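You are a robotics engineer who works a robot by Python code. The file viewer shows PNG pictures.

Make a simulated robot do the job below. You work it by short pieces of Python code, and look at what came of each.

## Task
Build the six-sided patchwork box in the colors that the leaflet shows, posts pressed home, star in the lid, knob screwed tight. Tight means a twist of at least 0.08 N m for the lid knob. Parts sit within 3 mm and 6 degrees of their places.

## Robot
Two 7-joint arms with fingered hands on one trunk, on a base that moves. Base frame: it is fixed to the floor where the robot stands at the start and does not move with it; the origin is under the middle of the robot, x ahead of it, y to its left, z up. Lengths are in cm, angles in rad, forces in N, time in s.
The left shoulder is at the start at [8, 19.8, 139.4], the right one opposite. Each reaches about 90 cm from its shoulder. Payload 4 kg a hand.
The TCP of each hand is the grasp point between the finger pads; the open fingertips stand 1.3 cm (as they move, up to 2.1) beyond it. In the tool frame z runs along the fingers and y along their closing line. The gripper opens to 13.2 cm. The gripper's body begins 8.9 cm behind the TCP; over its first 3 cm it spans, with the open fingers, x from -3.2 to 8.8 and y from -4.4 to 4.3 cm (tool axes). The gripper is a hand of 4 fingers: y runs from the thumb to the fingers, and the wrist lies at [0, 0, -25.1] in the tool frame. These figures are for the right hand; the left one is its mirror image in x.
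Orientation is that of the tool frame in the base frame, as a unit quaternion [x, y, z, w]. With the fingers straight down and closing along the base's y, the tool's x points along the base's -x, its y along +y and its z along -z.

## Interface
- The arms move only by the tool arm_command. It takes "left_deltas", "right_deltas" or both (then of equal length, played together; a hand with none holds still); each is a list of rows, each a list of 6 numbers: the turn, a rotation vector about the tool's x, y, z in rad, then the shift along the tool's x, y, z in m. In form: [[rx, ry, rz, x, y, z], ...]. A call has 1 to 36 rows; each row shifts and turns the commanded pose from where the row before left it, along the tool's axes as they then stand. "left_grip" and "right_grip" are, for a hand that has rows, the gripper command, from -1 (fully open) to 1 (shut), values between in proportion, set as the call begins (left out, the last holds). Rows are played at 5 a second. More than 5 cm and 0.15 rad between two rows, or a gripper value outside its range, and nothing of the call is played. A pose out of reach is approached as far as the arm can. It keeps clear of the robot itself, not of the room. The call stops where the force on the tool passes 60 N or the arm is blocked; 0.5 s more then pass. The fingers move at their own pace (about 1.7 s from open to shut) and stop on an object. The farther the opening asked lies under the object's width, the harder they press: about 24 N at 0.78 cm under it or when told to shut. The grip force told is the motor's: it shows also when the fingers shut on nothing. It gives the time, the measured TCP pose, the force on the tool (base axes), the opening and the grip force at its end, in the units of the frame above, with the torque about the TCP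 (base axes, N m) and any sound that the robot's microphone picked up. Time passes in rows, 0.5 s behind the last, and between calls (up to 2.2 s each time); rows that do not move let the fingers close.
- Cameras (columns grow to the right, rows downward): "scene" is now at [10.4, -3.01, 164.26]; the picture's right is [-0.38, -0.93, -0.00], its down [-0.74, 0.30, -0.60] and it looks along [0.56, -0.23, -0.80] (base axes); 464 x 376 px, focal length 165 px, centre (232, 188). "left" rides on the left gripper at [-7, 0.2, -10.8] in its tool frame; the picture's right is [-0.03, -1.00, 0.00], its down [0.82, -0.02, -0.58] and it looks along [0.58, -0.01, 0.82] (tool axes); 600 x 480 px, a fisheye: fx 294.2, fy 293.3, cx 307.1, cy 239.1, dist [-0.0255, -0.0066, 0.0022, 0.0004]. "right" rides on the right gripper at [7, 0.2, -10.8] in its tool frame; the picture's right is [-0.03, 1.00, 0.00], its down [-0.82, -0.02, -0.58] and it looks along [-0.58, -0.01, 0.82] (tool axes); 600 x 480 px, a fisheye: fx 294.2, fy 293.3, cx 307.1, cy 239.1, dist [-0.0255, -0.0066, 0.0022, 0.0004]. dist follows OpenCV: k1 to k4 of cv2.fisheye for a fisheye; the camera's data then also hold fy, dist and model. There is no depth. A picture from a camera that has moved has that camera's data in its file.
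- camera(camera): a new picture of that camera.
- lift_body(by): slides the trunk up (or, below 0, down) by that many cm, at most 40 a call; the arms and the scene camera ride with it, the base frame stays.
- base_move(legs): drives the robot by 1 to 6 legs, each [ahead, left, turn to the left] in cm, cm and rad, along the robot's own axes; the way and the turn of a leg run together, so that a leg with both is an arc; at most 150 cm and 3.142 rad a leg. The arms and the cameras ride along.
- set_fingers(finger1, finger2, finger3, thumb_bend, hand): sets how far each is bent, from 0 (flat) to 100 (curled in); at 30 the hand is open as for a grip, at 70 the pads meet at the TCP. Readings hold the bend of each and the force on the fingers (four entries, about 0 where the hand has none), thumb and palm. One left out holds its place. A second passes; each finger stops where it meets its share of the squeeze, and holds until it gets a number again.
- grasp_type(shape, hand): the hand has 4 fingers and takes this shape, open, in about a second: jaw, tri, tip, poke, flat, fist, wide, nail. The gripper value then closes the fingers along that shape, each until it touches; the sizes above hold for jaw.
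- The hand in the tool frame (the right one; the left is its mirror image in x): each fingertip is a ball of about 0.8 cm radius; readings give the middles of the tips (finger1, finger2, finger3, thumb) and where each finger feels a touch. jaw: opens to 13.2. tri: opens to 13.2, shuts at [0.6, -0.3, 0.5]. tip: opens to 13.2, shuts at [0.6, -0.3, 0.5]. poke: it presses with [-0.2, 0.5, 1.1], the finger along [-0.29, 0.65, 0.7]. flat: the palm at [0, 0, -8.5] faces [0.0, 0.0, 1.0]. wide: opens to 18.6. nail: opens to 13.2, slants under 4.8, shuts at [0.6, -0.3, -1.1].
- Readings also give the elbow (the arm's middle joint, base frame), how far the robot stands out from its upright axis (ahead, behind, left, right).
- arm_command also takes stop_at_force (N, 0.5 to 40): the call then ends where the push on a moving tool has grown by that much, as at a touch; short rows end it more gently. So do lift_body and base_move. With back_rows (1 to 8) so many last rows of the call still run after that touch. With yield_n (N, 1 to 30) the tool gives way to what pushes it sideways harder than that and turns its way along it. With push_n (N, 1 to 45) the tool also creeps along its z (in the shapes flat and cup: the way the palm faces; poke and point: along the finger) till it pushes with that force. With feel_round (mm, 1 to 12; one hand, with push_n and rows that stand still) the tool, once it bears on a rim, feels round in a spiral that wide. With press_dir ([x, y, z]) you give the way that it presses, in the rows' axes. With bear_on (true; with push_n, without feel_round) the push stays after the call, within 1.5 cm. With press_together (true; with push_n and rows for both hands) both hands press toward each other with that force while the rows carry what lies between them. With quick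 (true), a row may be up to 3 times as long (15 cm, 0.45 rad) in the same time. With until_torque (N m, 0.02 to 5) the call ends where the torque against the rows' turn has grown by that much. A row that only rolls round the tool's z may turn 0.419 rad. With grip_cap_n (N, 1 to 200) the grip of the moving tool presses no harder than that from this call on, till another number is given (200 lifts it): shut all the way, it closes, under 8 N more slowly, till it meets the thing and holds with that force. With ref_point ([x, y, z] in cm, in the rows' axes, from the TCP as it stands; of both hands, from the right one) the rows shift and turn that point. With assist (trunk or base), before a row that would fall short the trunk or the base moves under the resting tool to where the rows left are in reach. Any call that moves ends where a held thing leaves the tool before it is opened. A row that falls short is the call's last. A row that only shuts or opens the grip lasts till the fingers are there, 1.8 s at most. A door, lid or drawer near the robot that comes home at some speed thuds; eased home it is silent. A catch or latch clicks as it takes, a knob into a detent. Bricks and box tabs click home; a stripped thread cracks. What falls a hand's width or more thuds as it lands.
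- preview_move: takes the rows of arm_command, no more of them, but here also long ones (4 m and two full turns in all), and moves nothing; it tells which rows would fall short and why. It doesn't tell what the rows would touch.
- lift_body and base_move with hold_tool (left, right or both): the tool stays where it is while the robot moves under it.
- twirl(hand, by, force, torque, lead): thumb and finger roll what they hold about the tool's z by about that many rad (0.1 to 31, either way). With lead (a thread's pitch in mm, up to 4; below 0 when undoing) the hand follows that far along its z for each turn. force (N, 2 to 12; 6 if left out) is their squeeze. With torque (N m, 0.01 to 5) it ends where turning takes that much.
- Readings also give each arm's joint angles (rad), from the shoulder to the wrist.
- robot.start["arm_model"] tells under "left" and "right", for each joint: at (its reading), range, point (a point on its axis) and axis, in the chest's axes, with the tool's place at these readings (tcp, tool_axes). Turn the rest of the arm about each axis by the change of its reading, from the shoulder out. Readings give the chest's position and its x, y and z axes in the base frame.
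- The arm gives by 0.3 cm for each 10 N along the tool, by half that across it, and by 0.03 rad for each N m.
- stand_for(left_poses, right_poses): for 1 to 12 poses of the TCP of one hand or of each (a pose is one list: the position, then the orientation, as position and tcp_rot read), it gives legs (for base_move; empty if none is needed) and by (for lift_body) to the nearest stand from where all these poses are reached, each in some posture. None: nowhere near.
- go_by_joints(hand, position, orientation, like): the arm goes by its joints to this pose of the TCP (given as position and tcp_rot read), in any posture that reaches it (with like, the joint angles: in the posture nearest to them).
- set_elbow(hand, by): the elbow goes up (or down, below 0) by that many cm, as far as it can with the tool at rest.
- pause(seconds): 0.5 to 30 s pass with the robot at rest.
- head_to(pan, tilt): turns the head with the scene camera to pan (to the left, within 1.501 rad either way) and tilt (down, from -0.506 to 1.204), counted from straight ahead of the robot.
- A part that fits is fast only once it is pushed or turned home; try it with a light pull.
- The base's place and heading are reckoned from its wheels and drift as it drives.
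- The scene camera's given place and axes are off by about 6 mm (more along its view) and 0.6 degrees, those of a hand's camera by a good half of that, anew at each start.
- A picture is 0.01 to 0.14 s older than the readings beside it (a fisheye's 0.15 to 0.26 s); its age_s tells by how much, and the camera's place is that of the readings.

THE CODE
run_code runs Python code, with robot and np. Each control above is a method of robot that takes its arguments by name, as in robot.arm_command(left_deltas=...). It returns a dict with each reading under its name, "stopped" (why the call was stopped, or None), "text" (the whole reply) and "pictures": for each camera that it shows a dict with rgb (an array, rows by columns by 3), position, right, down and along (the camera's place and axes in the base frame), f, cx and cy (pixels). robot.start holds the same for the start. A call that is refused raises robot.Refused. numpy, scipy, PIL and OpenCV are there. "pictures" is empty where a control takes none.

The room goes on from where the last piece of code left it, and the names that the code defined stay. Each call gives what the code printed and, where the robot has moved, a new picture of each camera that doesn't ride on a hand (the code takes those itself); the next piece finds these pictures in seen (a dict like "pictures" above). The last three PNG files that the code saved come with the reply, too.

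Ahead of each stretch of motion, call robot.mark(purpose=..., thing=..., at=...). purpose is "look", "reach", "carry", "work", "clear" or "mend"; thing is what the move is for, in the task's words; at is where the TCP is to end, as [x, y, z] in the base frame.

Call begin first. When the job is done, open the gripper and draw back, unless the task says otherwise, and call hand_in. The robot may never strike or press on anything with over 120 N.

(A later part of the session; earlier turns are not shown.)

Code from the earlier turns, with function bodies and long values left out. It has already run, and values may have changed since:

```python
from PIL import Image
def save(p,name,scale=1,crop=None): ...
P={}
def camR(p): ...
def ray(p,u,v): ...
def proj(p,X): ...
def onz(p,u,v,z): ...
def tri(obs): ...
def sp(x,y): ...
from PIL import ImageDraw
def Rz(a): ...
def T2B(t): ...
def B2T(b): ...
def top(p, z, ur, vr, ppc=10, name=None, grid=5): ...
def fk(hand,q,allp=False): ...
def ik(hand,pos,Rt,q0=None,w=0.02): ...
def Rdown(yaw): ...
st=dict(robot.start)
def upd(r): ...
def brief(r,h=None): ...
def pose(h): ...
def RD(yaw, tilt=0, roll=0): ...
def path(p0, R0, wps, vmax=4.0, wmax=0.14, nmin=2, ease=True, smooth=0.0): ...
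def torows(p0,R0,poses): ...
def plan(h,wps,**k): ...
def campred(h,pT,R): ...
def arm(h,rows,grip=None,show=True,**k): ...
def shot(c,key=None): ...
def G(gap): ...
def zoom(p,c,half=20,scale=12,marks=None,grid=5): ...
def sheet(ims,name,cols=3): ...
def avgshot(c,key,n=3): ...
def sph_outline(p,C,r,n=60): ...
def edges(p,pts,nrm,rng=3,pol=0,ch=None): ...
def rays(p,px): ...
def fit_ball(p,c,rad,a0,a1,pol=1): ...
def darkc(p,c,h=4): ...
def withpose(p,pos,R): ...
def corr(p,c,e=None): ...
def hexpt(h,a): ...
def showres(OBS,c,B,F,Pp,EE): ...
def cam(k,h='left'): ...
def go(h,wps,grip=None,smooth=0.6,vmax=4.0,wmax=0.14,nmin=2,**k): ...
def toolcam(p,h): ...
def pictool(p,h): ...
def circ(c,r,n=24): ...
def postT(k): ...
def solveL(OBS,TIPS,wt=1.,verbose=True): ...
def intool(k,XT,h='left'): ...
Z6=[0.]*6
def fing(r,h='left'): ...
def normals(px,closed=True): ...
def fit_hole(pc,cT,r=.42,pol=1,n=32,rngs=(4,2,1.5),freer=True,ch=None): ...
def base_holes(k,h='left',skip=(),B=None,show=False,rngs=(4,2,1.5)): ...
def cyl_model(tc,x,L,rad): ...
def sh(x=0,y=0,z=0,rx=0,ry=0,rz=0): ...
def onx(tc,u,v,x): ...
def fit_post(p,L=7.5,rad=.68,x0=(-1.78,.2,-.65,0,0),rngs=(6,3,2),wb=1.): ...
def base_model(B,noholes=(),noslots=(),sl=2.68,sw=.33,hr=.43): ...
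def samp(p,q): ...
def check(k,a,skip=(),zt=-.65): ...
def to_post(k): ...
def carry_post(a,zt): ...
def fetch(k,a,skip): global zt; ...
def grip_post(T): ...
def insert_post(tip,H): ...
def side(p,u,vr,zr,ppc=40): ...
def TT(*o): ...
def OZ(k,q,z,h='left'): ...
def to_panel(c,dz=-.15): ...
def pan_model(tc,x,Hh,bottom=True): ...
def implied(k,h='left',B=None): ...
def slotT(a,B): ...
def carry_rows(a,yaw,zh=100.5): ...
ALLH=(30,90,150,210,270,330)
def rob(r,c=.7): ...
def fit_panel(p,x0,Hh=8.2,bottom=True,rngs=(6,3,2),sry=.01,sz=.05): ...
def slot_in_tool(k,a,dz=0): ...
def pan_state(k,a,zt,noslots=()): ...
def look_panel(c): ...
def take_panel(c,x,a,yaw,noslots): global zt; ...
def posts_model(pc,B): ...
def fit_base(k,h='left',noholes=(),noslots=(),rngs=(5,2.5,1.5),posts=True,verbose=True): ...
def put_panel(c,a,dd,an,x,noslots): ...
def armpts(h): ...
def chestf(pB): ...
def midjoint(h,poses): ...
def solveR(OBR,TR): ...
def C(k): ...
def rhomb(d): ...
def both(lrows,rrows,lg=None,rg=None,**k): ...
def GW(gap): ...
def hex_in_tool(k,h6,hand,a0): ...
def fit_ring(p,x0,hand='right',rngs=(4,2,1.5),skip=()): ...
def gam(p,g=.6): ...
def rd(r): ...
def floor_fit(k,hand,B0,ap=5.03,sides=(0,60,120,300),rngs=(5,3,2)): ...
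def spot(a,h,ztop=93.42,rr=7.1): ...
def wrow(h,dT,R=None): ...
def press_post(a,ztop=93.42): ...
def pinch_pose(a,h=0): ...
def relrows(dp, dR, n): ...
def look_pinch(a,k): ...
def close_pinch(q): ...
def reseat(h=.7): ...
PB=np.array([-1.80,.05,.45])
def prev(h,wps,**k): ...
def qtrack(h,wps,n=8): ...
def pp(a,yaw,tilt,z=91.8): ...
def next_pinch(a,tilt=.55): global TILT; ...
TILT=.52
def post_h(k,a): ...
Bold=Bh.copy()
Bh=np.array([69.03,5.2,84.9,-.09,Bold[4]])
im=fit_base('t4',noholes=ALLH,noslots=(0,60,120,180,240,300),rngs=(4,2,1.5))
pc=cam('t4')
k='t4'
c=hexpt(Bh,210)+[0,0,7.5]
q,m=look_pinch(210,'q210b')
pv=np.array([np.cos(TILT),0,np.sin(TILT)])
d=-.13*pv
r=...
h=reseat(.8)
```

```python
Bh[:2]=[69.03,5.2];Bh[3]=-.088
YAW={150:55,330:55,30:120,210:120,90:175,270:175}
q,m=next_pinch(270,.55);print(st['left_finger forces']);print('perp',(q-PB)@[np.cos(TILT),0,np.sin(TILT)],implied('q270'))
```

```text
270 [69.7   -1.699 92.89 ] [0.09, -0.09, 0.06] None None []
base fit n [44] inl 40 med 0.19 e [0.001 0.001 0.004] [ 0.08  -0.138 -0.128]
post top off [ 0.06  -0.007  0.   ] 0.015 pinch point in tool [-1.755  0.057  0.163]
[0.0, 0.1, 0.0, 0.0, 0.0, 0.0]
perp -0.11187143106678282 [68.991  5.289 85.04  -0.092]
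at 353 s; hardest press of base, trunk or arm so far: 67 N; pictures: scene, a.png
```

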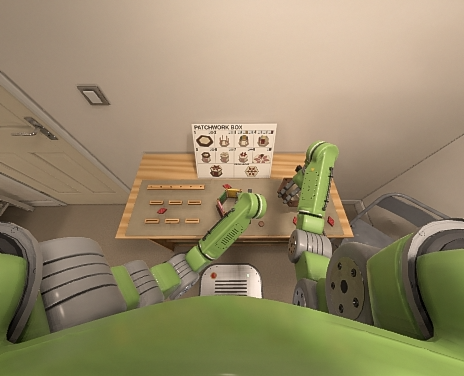

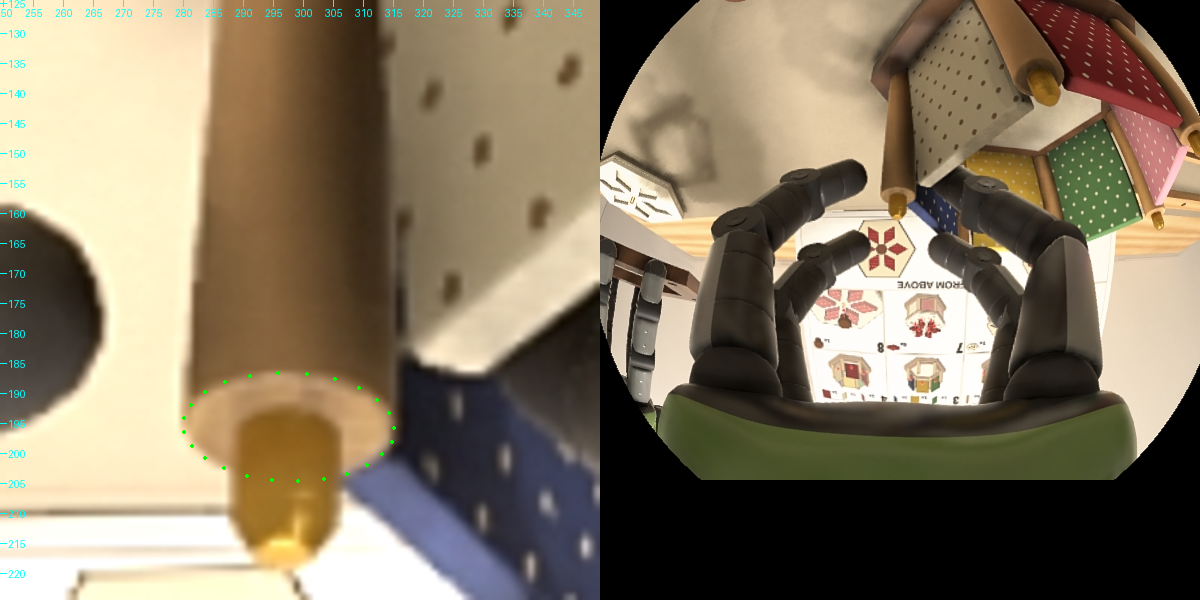

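```python
def close_soft(q):
    ax=np.array([-np.sin(TILT),0,np.cos(TILT)]);d=q-PB;d-=ax*(d@ax)*.5
    r=arm('left',[sh(*d)]+[Z6]*8,1,show=False,grip_cap_n=14,yield_n=1.5);hs=[r.get('heard')]
    if r['left_finger forces'][0]<5: r=upd(robot.pause(seconds=.6));hs.append(r.get('heard'))
    fing(r);print(B2T(r['left_position']),B2T(r['left_contact_force']),hs);return r
robot.mark(purpose='work',thing='post',at=pose('left')[0].tolist())
r=close_soft(q)
avgshot('left','t5',1);post_h('t5',270)
assert r['left_finger forces'][0]>5
z0=st['left_position'][2]
r=arm('left',[wrow('left',[0,0,.2])]*3+[Z6]*2,stop_at_force=4,show=False)
print('lift',round(r['left_position'][2]-z0,2),B2T(r['left_contact_force']),r.get('left_mean force'),r['left_torque'],r['stopped'],r.get('heard'));fing(r)
avgshot('left','t6',1);post_h('t6',270)
sheet([Image.fromarray(gam(P[k],.8)['rgb'].astype(np.uint8)).crop((200,0,600,270)).resize((920,621),Image.LANCZOS) for k in('t5','t6')],'a.png',2)
```

```text
{'finger_gap': 0.62, 'finger_force': 10.3, 'bend': [68.0, 71.0, 71.0, 67.0], 'finger forces': [8.1, 0.0, 0.1, 0.0, 8.1, 0.0], 'fingertips': [[-1.78, 1.23, 0.41], [1.79, 0.6, 0.38], [1.79, -0.59, 0.35], [-1.74, -1.22, 0.47]], 'touch': [[-1.95, 0.68, 0.37], None, None, [-1.89, -0.72, 0.4]]}
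[69.618 -1.764 93.13 ] [ 0.577 -0.087  0.3  ] [None]
base fit n [49] inl 35 med 0.37 e [0.    0.001 0.005] [ 0.118 -0.136 -0.005]
t5 top off [0.09 0.02 0.  ] 0.017 in tool [-1.43  0.01 -0.16] implied [68.95  5.28 84.92 -0.09]
lift 0.58 [-0.419 -0.821 -0.5  ] [-0.18, 0.08, 0.1] [0.0, 0.02, 0.0] None None
{'finger_gap': 0.52, 'finger_force': 14.0, 'bend': [68.0, 72.0, 71.0, 67.0], 'finger forces': [12.5, 0.1, 0.1, 0.0, 12.4, 0.1], 'fingertips': [[-1.78, 1.23, 0.41], [1.76, 0.4, 0.32], [1.79, -0.59, 0.35], [-1.74, -1.22, 0.47]], 'touch': [[-1.87, 0.66, 0.35], None, None, [-1.94, -0.74, 0.41]]}
base fit n [59] inl 47 med 0.24 e [-0.     0.     0.004] [ 0.167 -0.048 -0.012]
t6 top off [-0.16  0.06  0.  ] 0.039 in tool [-2.03 -0.03  0.33] implied [68.89  5.21 84.92 -0.09]
at 357 s; hardest press of base, trunk or arm so far: 67 N; pictures: scene, a.png
```

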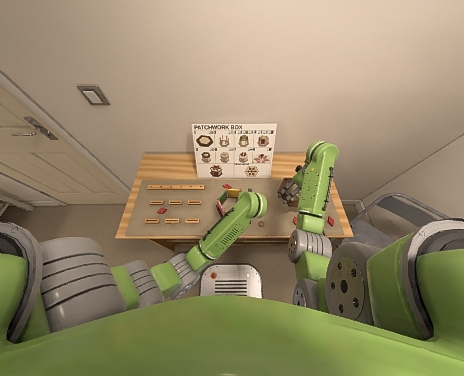

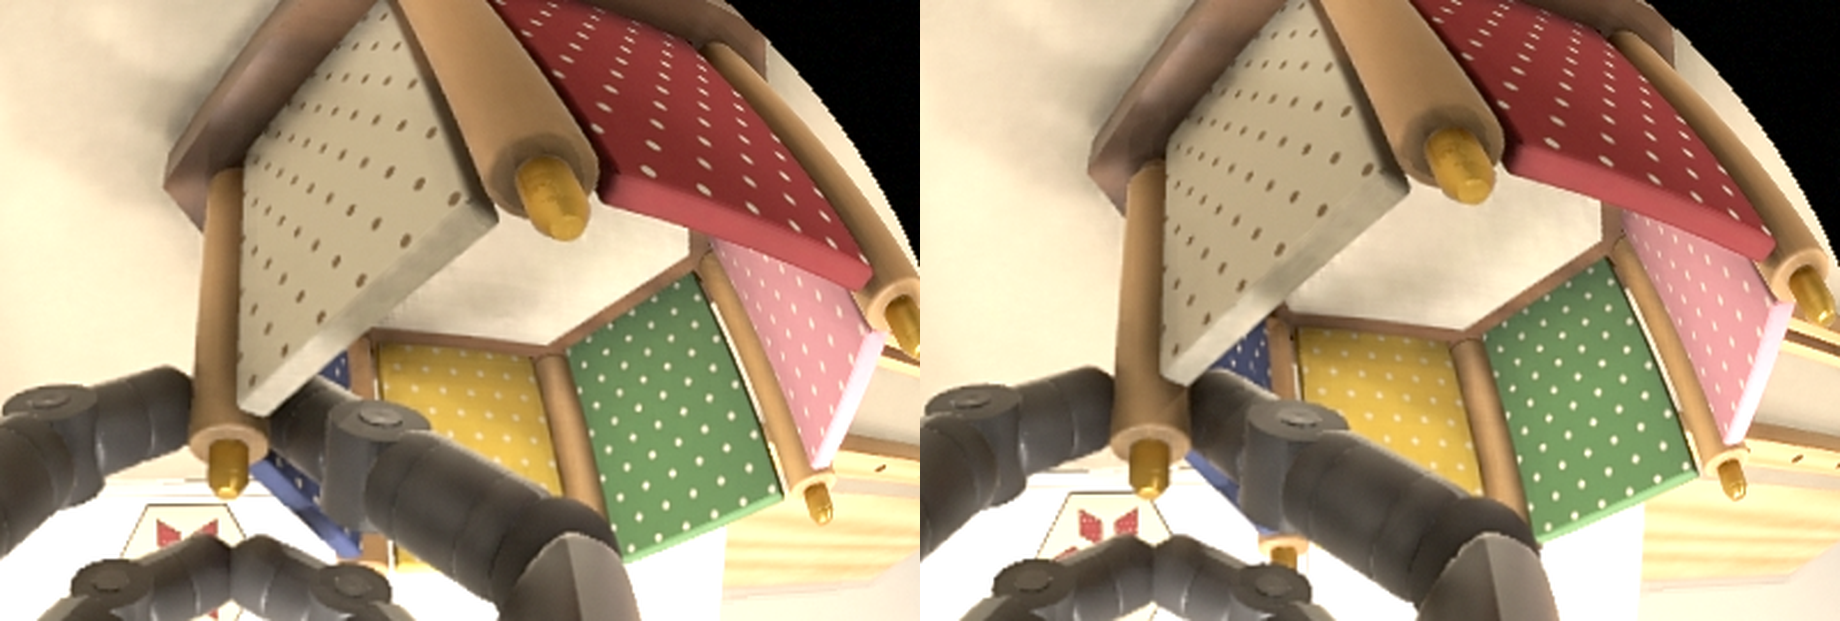

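```python
robot.mark(purpose='mend',thing='post',at=(pose('left')[0]-[0,0,.7]).tolist())
z0=st['left_position'][2]
r=arm('left',[wrow('left',[0,0,-.25])]*7,stop_at_force=8,yield_n=2,show=False);print('press',round(r['left_position'][2]-z0,2),B2T(r['left_contact_force']),bool(r['stopped']),r.get('heard'))
```

```text
press -0.9 [0.5   0.098 1.2  ] True snap
at 359 s; hardest press of base, trunk or arm so far: 67 N; pictures: scene
```

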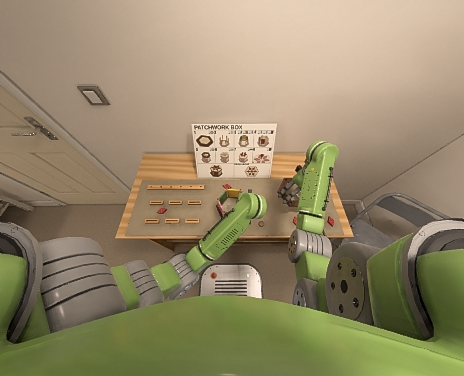

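```python
HEARD=[]
def upd(r):
    if r.get('heard'): HEARD.append((r.get('time_s'),r['heard']));print('   >>> HEARD',r['heard'])
    st['heard']=None
    for k,v in r.items():
        if k not in('pictures',): st[k]=v
    return r
def shot(c,key=None):
    r=robot.camera(camera=c);p=r['pictures'][c]
    if r.get('heard'): HEARD.append((r.get('time_s'),r['heard']));print('   >>> HEARD (camera)',r['heard'])
    if c!='scene': p['tcp']=pose(c)
    if key: P[key]=p
    return p
r=robot.camera(camera='left');print(list(r.keys())[:12],r.get('heard'))
Bh[:2]=[68.97,5.24];Bh[3]=-.09
TILT=.55
for yaw in(55,235):
    g,R=pp(150,yaw,.55);p0,R0=pose('left');p0=B2T(p0)
    w=[(p0+[0,0,3.8],R0),(g+[0,0,3.8],R),(g,R)]
    Q=qtrack('left',w);print(yaw,len(Q),Q.round(2)[[len(Q)//2,-3,-1]]);print(midjoint('left',[(T2B(a),b) for a,b in w]).round(2))
    print(prev('left',w,smooth=.3,vmax=3.3)[:200])
```

```text
['stopped', 'text', 'taken', 'pictures'] None
55 20 [[-0.34  0.07 -0.21  2.26  2.81  2.18  0.04  0.37]
 [-0.21  0.3  -0.4   2.08  2.5   2.81 -1.35  3.13]
 [-0.2   0.31 -0.4   2.01  2.48  2.81 -1.4   1.15]]
[[ 7.54 20.2  -0.86 -0.03  1.98  1.6   0.  ]
 [ 1.35 21.13 -0.2  -0.41  2.67 -1.33  0.  ]
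 [ 2.03 20.99 -0.2  -0.36  2.51 -1.25  0.  ]]
every row is in reach
left fingertips at the last pose, as now bent (base frame): [[61.7, -14.6, 91.8], [59.5, -16.9, 93.6], [60.0, -17.7, 93.6], [62.9, -16.6, 91.7]]
235 12 [[-0.9  -0.09  0.35  1.78  1.57  2.49  1.85  0.  ]
 [-0.86 -0.18  0.54  1.62  1.29  2.81  1.88  0.  ]
 [-0.86 -0.13  0.38  1.66  1.45  2.65  2.07  0.  ]]
[[ 7.54 20.2  -0.86 -0.03  1.98  1.6   0.  ]
 [ 4.88 23.27 -0.86 -0.27  2.77  1.93  0.  ]
 [ 5.56 22.48 -0.86 -0.21  2.59  2.14  0.  ]]
every row is in reach
left fingertips at the last pose, as now bent (base frame): [[62.7, -16.5, 91.8], [64.9, -14.2, 93.7], [64.4, -13.4, 93.7], [61.6, -14.5, 91.7]]
at 359 s; hardest press of base, trunk or arm so far: 67 N; pictures: scene
```

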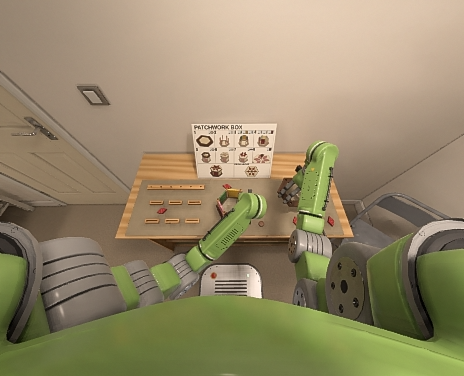

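```python
YAW[150]=235
q,m=next_pinch(150,.53);print(st['left_finger forces'],st['left_joint angles']);print('perp',(q-PB)@[np.cos(TILT),0,np.sin(TILT)],implied('q150'))
```

```text
150 [64.23  10.346 93.11 ] [-0.2, -0.14, -0.29] None None []
base fit n [48] inl 38 med 0.31 e [-0.002  0.     0.004] [ 0.128 -0.166  0.026]
post top off [0.089 0.132 0.   ] 0.013 pinch point in tool [-1.7   -0.306  0.5  ]
[0.1, 0.1, 0.0, 0.0, 0.0, 0.1] [-0.848, -0.082, 0.281, 1.735, 1.45, 2.662, 2.047]
perp 0.11135787775473151 [68.849  5.387 84.876 -0.093]
at 363 s; hardest press of base, trunk or arm so far: 67 N; pictures: scene, a.png
```

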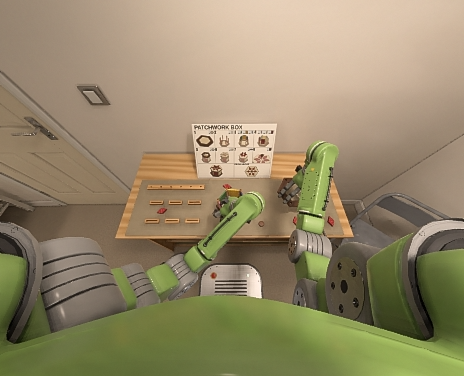

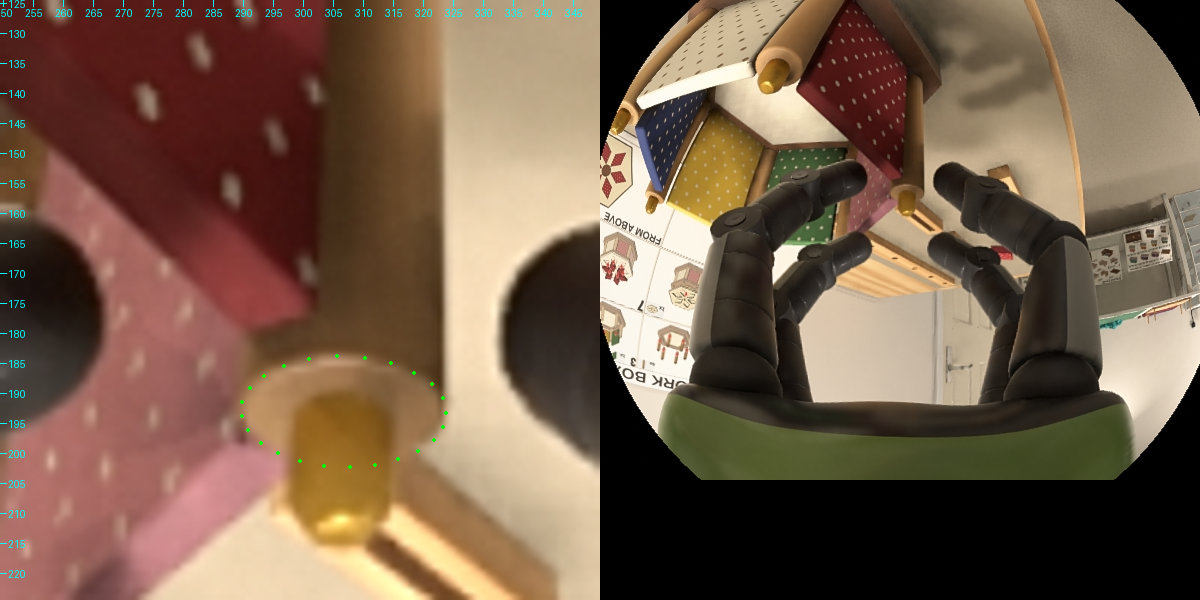

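```python
robot.mark(purpose='work',thing='post',at=pose('left')[0].tolist())
r=close_soft(q)
avgshot('left','t5',1);post_h('t5',150)
assert r['left_finger forces'][0]>5
z0=st['left_position'][2]
r=arm('left',[wrow('left',[0,0,.15])]*3+[Z6]*3,stop_at_force=4,show=False)
print('lift',round(r['left_position'][2]-z0,2),B2T(r['left_contact_force']),r.get('left_mean force'),r['left_torque'],r['stopped'],r.get('heard'));fing(r)
avgshot('left','t6',1);post_h('t6',150)
sheet([Image.fromarray(gam(P[k],.8)['rgb'].astype(np.uint8)).crop((0,0,400,270)).resize((920,621),Image.LANCZOS) for k in('t5','t6')],'a.png',2)
```

```text
{'finger_gap': 0.33, 'finger_force': 7.8, 'bend': [67.0, 71.0, 71.0, 69.0], 'finger forces': [8.1, 0.0, 0.1, 0.1, 8.1, 0.0], 'fingertips': [[-1.85, 1.28, 0.51], [1.8, 0.62, 0.39], [1.85, -0.53, 0.39], [-1.89, -1.08, 0.63]], 'touch': [[-2.08, 0.76, 0.52], None, None, [-2.0, -0.54, 0.45]]}
[63.824 10.569 93.11 ] [-0.484  0.125  0.5  ] [None]
base fit n [41] inl 33 med 0.27 e [ 0.    -0.001  0.003] [ 0.147 -0.12  -0.006]
t5 top off [-0.12 -0.18  0.  ] 0.016 in tool [-1.68  0.16 -0.31] implied [68.83  5.32 84.9  -0.09]
lift 0.31 [-0.033 -0.446  0.6  ] [-0.28, 0.28, -0.32] [0.01, -0.03, -0.02] None None
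{'finger_gap': 0.33, 'finger_force': 8.5, 'bend': [67.0, 71.0, 71.0, 69.0], 'finger forces': [8.1, 0.1, 0.0, 0.0, 7.9, 0.0], 'fingertips': [[-1.85, 1.28, 0.51], [1.8, 0.62, 0.39], [1.85, -0.53, 0.39], [-1.89, -1.08, 0.63]], 'touch': [[-2.05, 0.76, 0.52], None, None, [-1.98, -0.46, 0.51]]}
base fit n [35] inl 27 med 0.26 e [-0.001 -0.     0.004] [ 0.112 -0.081 -0.233]
t6 top off [0.01 0.04 0.  ] 0.014 in tool [-1.53  0.15  0.03] implied [68.87  5.28 85.13 -0.09]
at 367 s; hardest press of base, trunk or arm so far: 67 N; pictures: scene, a.png
```

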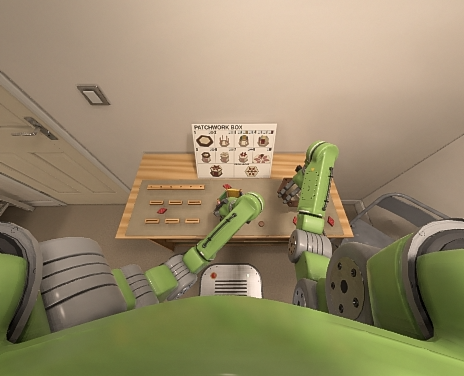

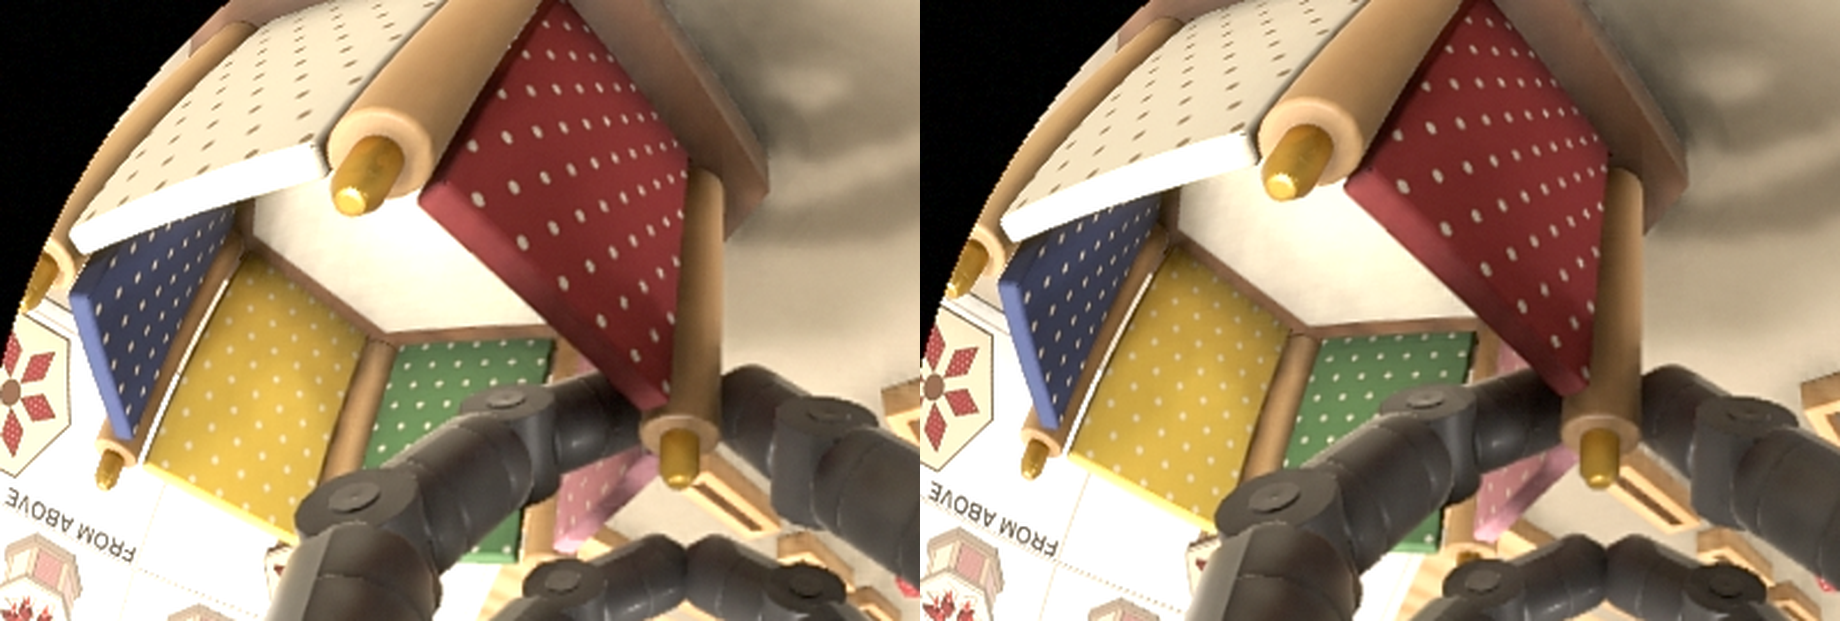

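```python
robot.mark(purpose='mend',thing='post',at=(pose('left')[0]-[0,0,.4]).tolist())
z0=st['left_position'][2]
r=arm('left',[wrow('left',[0,0,.2])]*2,show=False);print(round(r['left_position'][2]-z0,2))
r=arm('left',[wrow('left',[0,0,-.25])]*7,stop_at_force=8,yield_n=2,show=False);print('press',round(r['left_position'][2]-z0,2),B2T(r['left_contact_force']),bool(r['stopped']),r.get('heard'));fing(r)
avgshot('left','t6',1);post_h('t6',150)
```

```text
0.52
   >>> HEARD snap, pop
press -0.76 [1.606 2.931 0.1  ] True snap, pop
{'finger_gap': 0.28, 'finger_force': 14.0, 'bend': [71.0, 71.0, 72.0, 70.0], 'finger forces': [9.8, 0.1, 0.1, 0.0, 10.9, 0.1], 'fingertips': [[-1.87, 0.6, 0.21], [1.8, 0.62, 0.39], [1.85, -0.53, 0.39], [-1.81, -0.52, 0.23]], 'touch': [[-1.72, 0.31, 0.68], None, None, [-1.83, -0.26, 0.11]]}
base fit n [31] inl 24 med 0.26 e [ 0.001 -0.001 -0.004] [ 0.322  0.089 -0.003]
t6 top off [ 0.05 -0.03  0.  ] 0.043 in tool [-1.64 -0.04 -0.67] implied [68.63  5.18 84.9  -0.09]
at 370 s; hardest press of base, trunk or arm so far: 67 N; pictures: scene
```

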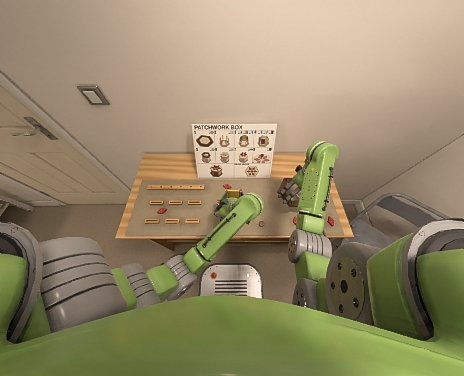

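```python
pa=P['t6']
r=arm('left',[Z6]*5,G(2.7),show=False);print(B2T(r['left_position']),r.get('left_mean force'),r['stopped'],r.get('heard'));fing(r)
p=avgshot('left','t4',2)
sheet([Image.fromarray(gam(P[k],.8)['rgb'].astype(np.uint8)).crop((0,0,400,270)).resize((920,621),Image.LANCZOS) for k in('t6','t4')],'a.png',2)
```

```text
[64.082 10.469 92.94 ] [0.08, 1.27, 2.09] None None
{'finger_gap': 2.48, 'finger_force': 0.1, 'bend': [62.0, 61.0, 62.0, 63.0], 'finger forces': [0.6, 4.2, 0.0, 0.1, 0.0, 0.0], 'fingertips': [[-1.75, 2.11, 0.5], [1.77, 2.24, 0.67], [1.83, -2.04, 0.43], [-1.92, -2.07, 0.61]], 'touch': [[-1.47, 1.54, 0.56], [1.42, 2.48, 1.2], None, None]}
at 373 s; hardest press of base, trunk or arm so far: 67 N; pictures: scene, a.png
```

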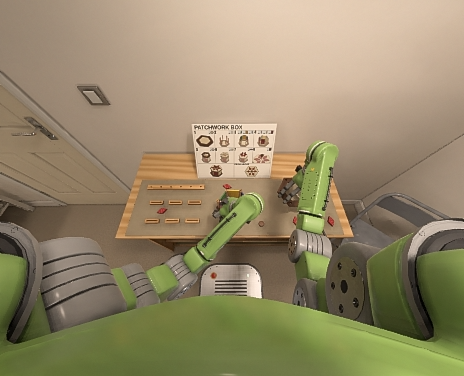

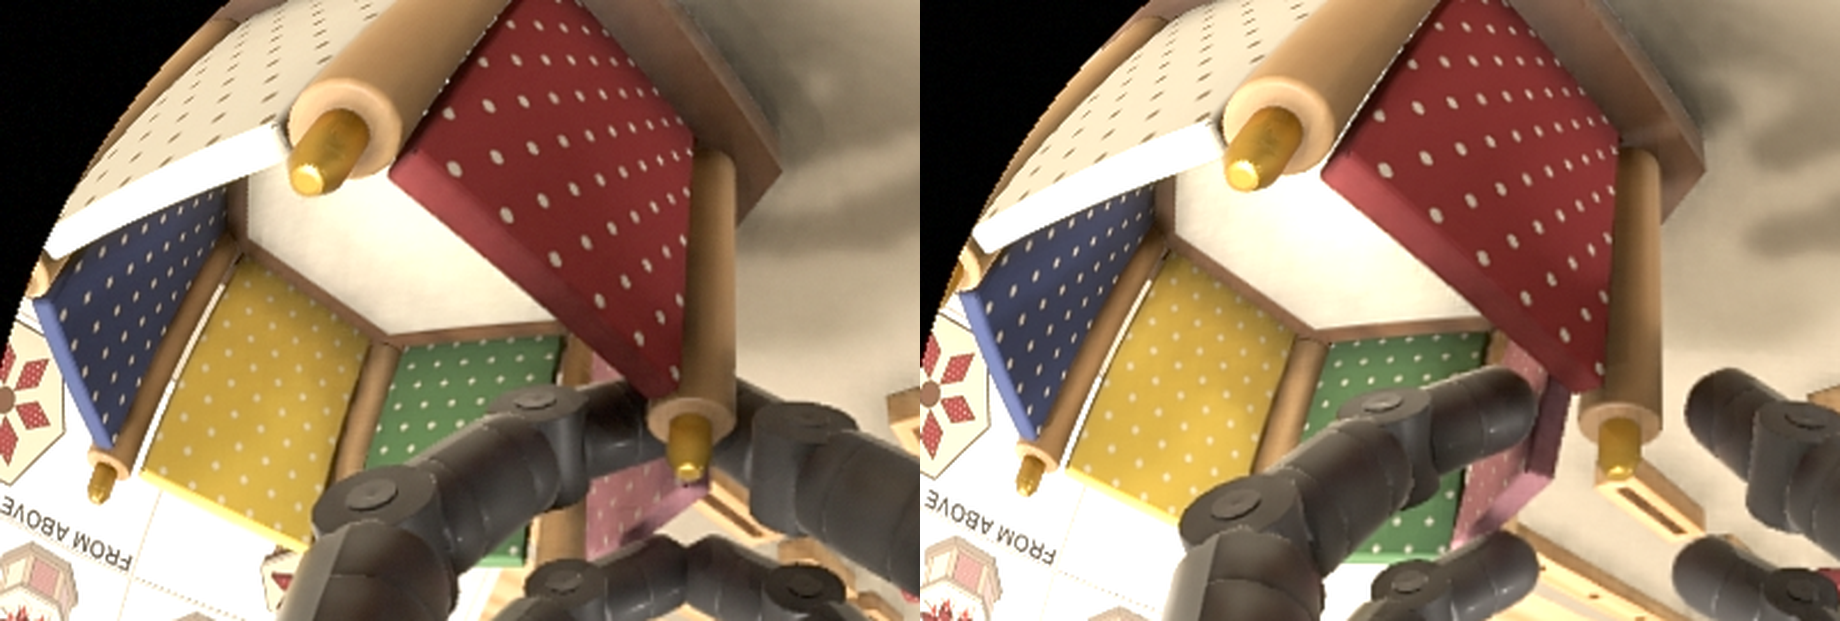

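```python
p0,R0=pose('left');robot.mark(purpose='mend',thing='pink panel',at=(p0+[0,0,3.5]).tolist())
r=arm('left',[wrow('left',[0,0,d]) for d in(.3,.5,.8,1,.9)]+[Z6]*3,show=False);print(B2T(r['left_position']),r.get('left_mean force'),r['stopped'],r.get('heard'));fing(r)
p=avgshot('left','t7',2)
Image.fromarray(gam(p,.8)['rgb'].astype(np.uint8)).crop((0,0,420,300)).resize((1470,1050),Image.LANCZOS).save('a.png')
```

```text
[63.944 10.542 96.3  ] [-0.11, -0.24, 0.27] None None
{'finger_gap': 2.62, 'finger_force': 0.1, 'bend': [62.0, 61.0, 62.0, 63.0], 'finger forces': [0.0, 0.0, 0.0, 0.1, 0.0, 0.1], 'fingertips': [[-1.82, 2.16, 0.49], [1.76, 2.2, 0.42], [1.83, -2.04, 0.43], [-1.92, -2.07, 0.61]]}
at 374 s; hardest press of base, trunk or arm so far: 67 N; pictures: scene, a.png
```

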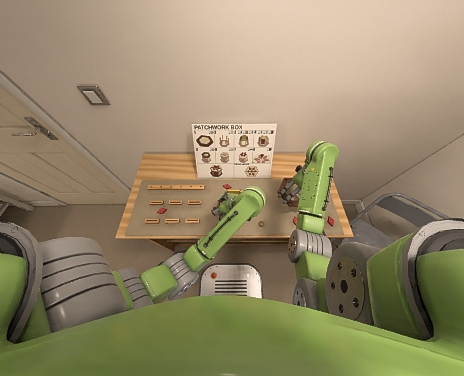

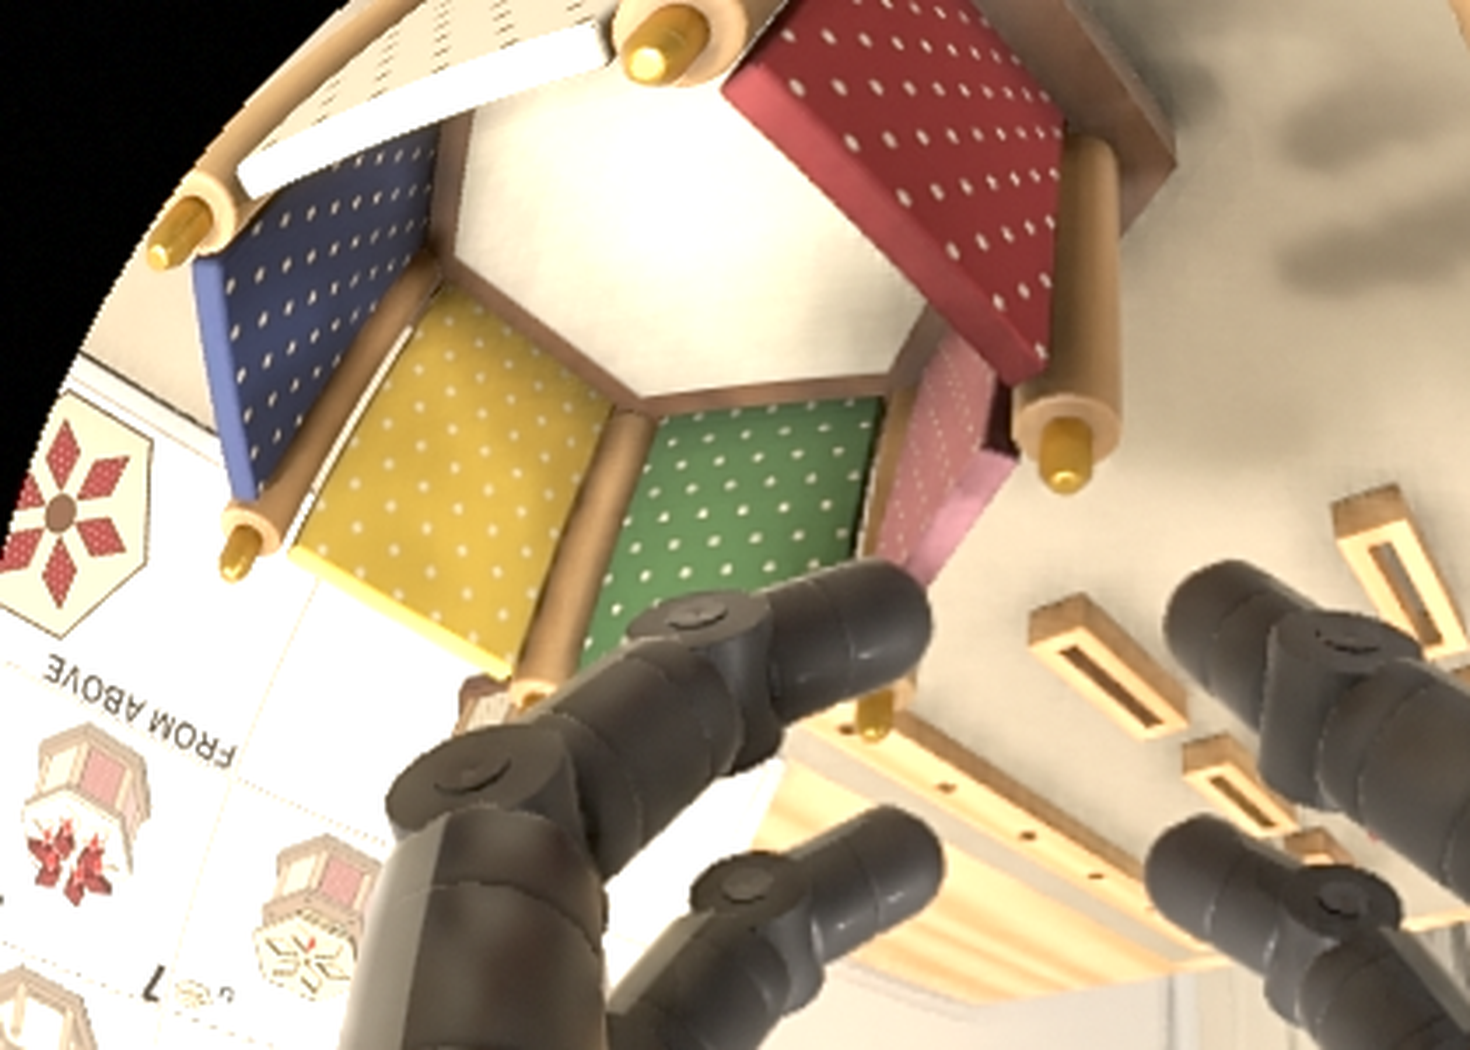

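```python
def refit(k,its=2,rngs=(8,5,3,2,1.5)):
    for it in range(its):
        fit_base(k,noholes=ALLH,noslots=(0,60,120,180,240,300),rngs=rngs,verbose=False);x=implied(k);Bh[:2]=x[:2];Bh[3]=x[3]
    im=fit_base(k,noholes=ALLH,noslots=(0,60,120,180,240,300),rngs=(4,2,1.5));print(Bh);return im
def leans(k,As):
    pc=cam(k);out={}
    for a in As:
        c0=hexpt(Bh,a)+[0,0,7.5];c,r_,m,e=fit_hole(pc,c0,r=.69,pol=0,n=40,rngs=(4,3,2),freer=False);out[a]=(c-c0)[:2];print(a,(c-c0)[:2].round(2),round(m,3))
    return out
def overlay(k,im):
    pc=cam(k);d=ImageDraw.Draw(im)
    for a in range(30,390,60):
        for qx in proj(pc,circ(hexpt(Bh,a)+[0,0,7.5],.69,20)): d.ellipse([2*qx[0]-.5,2*qx[1]-.5,2*qx[0]+1.5,2*qx[1]+1.5],fill=(0,255,255))
    for a in range(0,360,60):
        t=np.radians(a)+Bh[3];er=np.array([np.cos(t),np.sin(t),0]);et=np.array([-np.sin(t),np.cos(t),0]);c=np.array([Bh[0],Bh[1],92.35])+6.04*er
        for s1,s2 in((1,1),(1,-1),(-1,1),(-1,-1)):
            qx=proj(pc,T2B(c+s1*.25*er+s2*2.7*et));d.ellipse([2*qx[0]-1,2*qx[1]-1,2*qx[0]+2,2*qx[1]+2],fill=(255,0,255))
    return im
Bh[:2]=[68.65,5.1];Bh[3]=-.07
im=refit('t7');leans('t7',(150,270,330,210));overlay('t7',im).crop((0,0,800,500)).resize((1600,1000),Image.LANCZOS).save('a.png')
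fit_base('t4',noholes=ALLH,noslots=(0,60,120,180,240,300),rngs=(7,4,2,1.5));leans('t4',(150,210,330))
```

```text
base fit n [59] inl 47 med 0.27 e [ 0.    -0.    -0.001] [ 0.001 -0.     0.12 ]
[68.691  5.033 84.9   -0.05   6.974]
150 [0.01 0.02] 0.019
270 [ 0.04 -0.01] 0.025
330 [0.06 0.  ] 0.014
210 [-0.   -0.01] 0.014
base fit n [45] inl 42 med 0.17 e [ 0.001  0.    -0.004] [ 0.191 -0.084  0.035]
150 [0.04 0.05] 0.018
210 [0.01 0.01] 0.014
330 [ 0.09 -0.01] 0.016
at 374 s; hardest press of base, trunk or arm so far: 67 N; pictures: a.png
```

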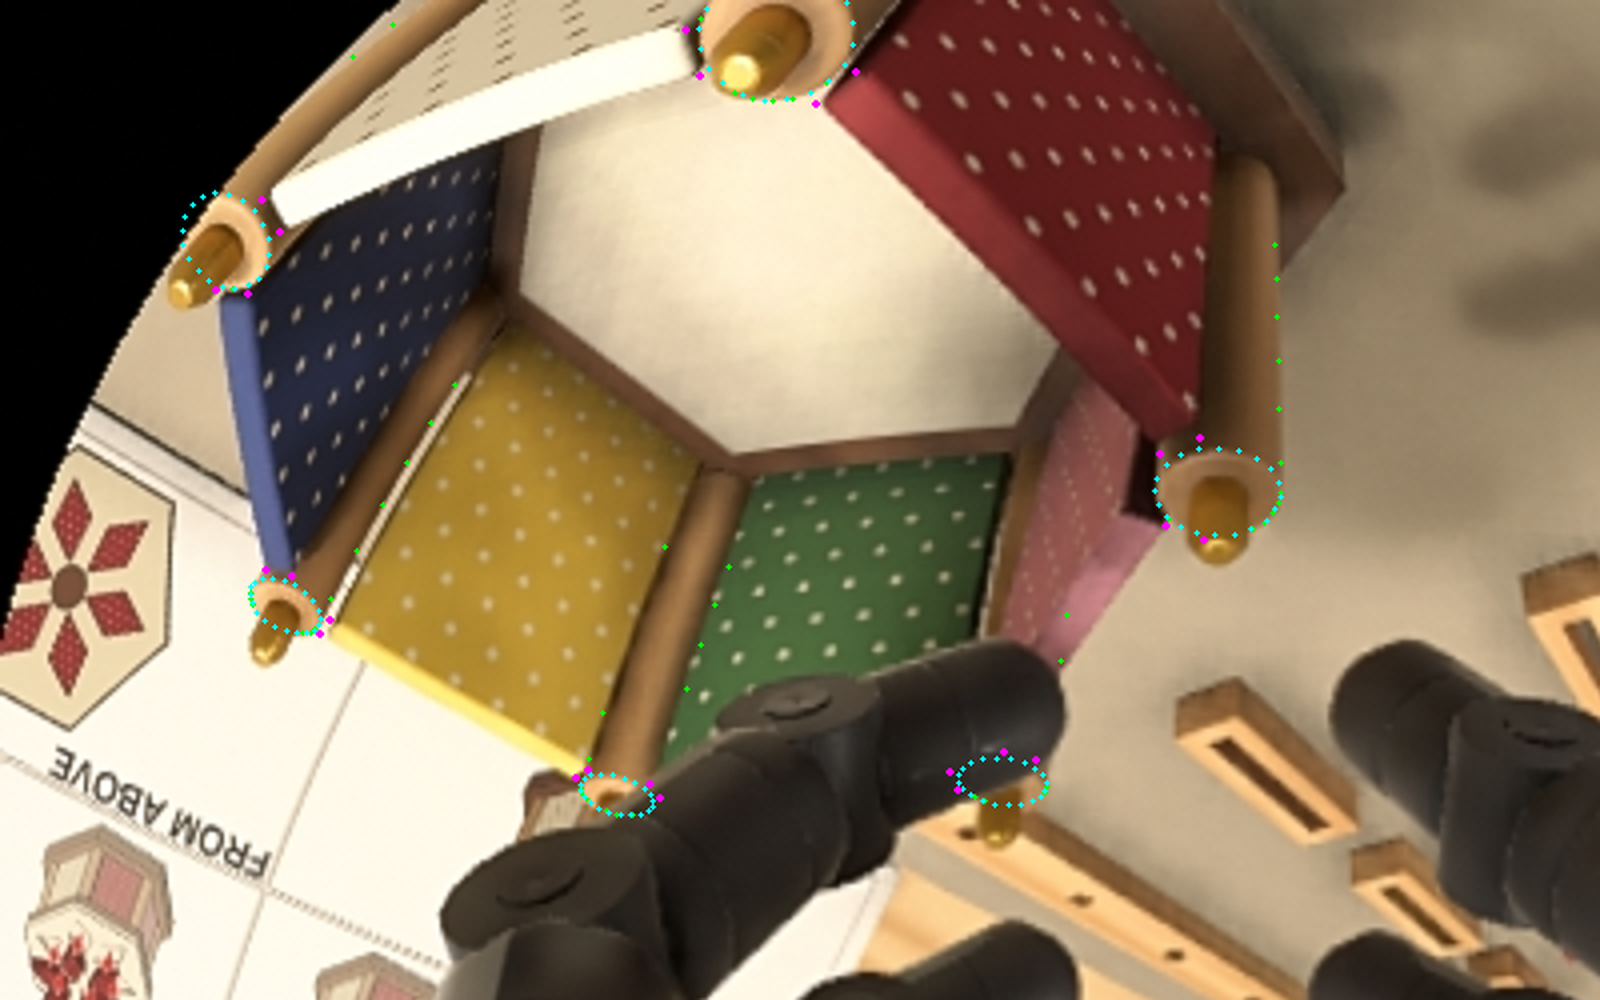

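```python
def inbox(X,a,B=None):
    B=Bh if B is None else B
    t=np.radians(a)+B[3];d=np.array(X[:2])-B[:2];return np.array([d@[np.cos(t),np.sin(t)],d@[-np.sin(t),np.cos(t)]]).round(2)
pc=cam('t7')
for nm,a,pts in [('pink',120,[(1122,513),(1163,521),(1062,660),(1040,640)]),('red',180,[(828,100),(858,72),(1165,442),(1198,420)]),('cream',240,[(273,190),(288,226),(683,30),(700,72)]),('blue',300,[(222,295),(245,293),(272,570),(293,570)]),('yellow',0,[(330,630),(338,622),(583,775),(592,765)])]:
    print(nm,[inbox(B2T(onz(pc,(x+.5)/4-.5,(y+.5)/4-.5,92.35)),a).tolist() for x,y in pts])
pc=cam('q210')
print('red earlier',[inbox(B2T(onz(pc,200+x/2.3-.3,y/2.3-.3,92.35)),180,Bold).tolist() for x,y in [(272,408),(287,422),(527,235),(515,208)]])
sheet([zoom(gam(P['t7'],.8),(285,135),50,9),zoom(gam(P['t4'],.8),(270,200),50,9)],'a.png',2)
```

```text
pink [[5.26, 2.65], [5.72, 2.76], [5.71, -0.23], [5.29, 0.03]]
red [[5.9, 2.66], [6.3, 2.7], [5.95, -2.56], [6.41, -2.48]]
cream [[6.34, 2.48], [5.83, 2.54], [6.32, -2.66], [5.84, -2.7]]
blue [[6.22, -2.63], [5.84, -2.71], [6.18, 2.66], [5.75, 2.55]]
yellow [[6.03, -2.6], [5.7, -2.56], [6.06, 2.72], [5.61, 2.65]]
red earlier [[5.76, 2.36], [5.33, 2.55], [5.26, -2.63], [5.71, -2.81]]
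at 374 s; hardest press of base, trunk or arm so far: 67 N; pictures: a.png
```

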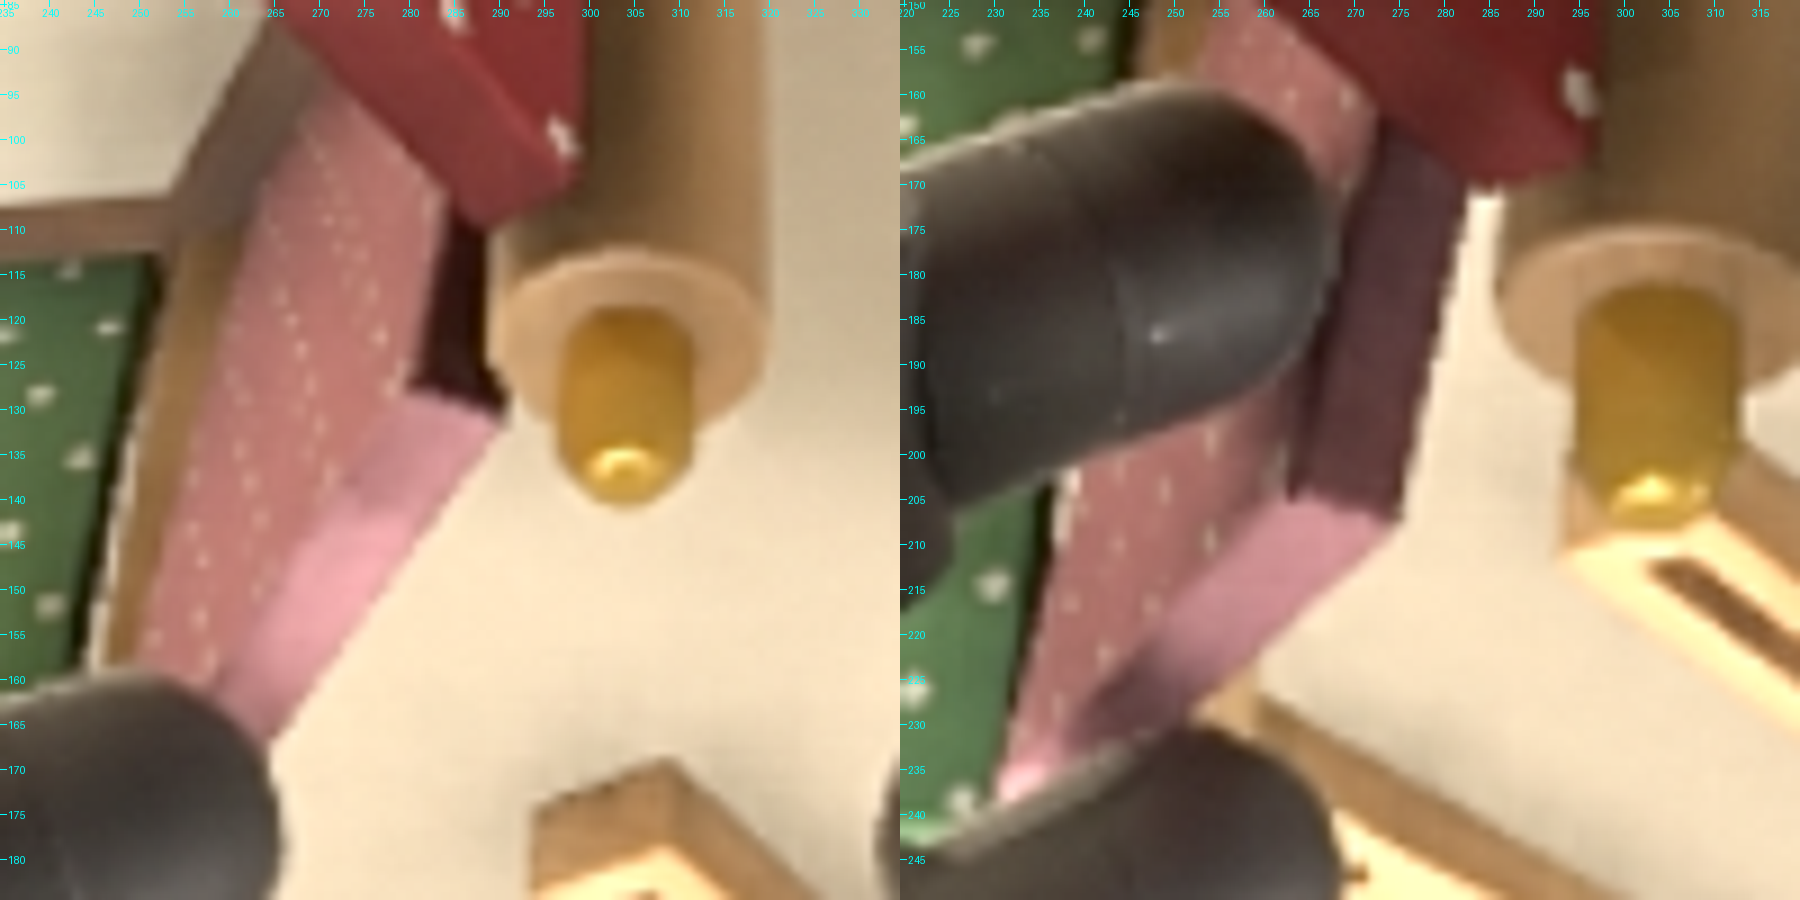

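```python
def goto_pinch(a,yaw,tilt,lift=3.8):
    global TILT
    TILT=tilt;YAW[a]=yaw
    p0,R0=pose('left');p0=B2T(p0);g,R=pinch_pose(a);robot.mark(purpose='mend',thing='post',at=T2B(g).tolist())
    w=([(p0+[0,0,lift],R0)] if lift>0 else [])+[(g+[0,0,3.6],R),(g,R)]
    rows=([Z6]*2 if lift>0 else [])+plan('left',w,smooth=.3,vmax=3.3)+[Z6]*3
    t=robot.preview_move(left_deltas=rows)['text'];assert t.startswith('every row'),t
    r=arm('left',rows,G(2.7),show=False);print(a,B2T(r['left_position']),r.get('left_mean force'),r['left_finger forces'],r['stopped'],[k for k in r if 'reach' in k])
    assert not r['stopped'] and not r.get('heard')
    k='q%d'%a;q,m=look_pinch(a,k);qn=intool(k,hexpt(Bh,a)+[0,0,7.5-.62]);pv=np.array([np.cos(TILT),0,np.sin(TILT)])
    print('nominal',qn,'perp',(q-PB)@pv,(qn-PB)@pv,implied(k));return q,qn
q,qn=goto_pinch(90,177,.52,0)
```

```text
90 [70.414 12.056 93.04 ] [0.21, -0.06, 0.73] [0.0, 0.7, 0.1, 0.1, 0.0, 0.0] None []
base fit n [39] inl 31 med 0.26 e [ 0.001  0.001 -0.002] [ 0.189 -0.036  0.027]
post top off [ 0.161 -0.019  0.   ] 0.019 pinch point in tool [-1.81   0.188  0.341]
nominal [-1.95   0.176  0.261] perp -0.0627382222175289 -0.22464438784375085 [68.527  5.084 84.883 -0.048]
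at 377 s; hardest press of base, trunk or arm so far: 67 N; pictures: scene, a.png
```

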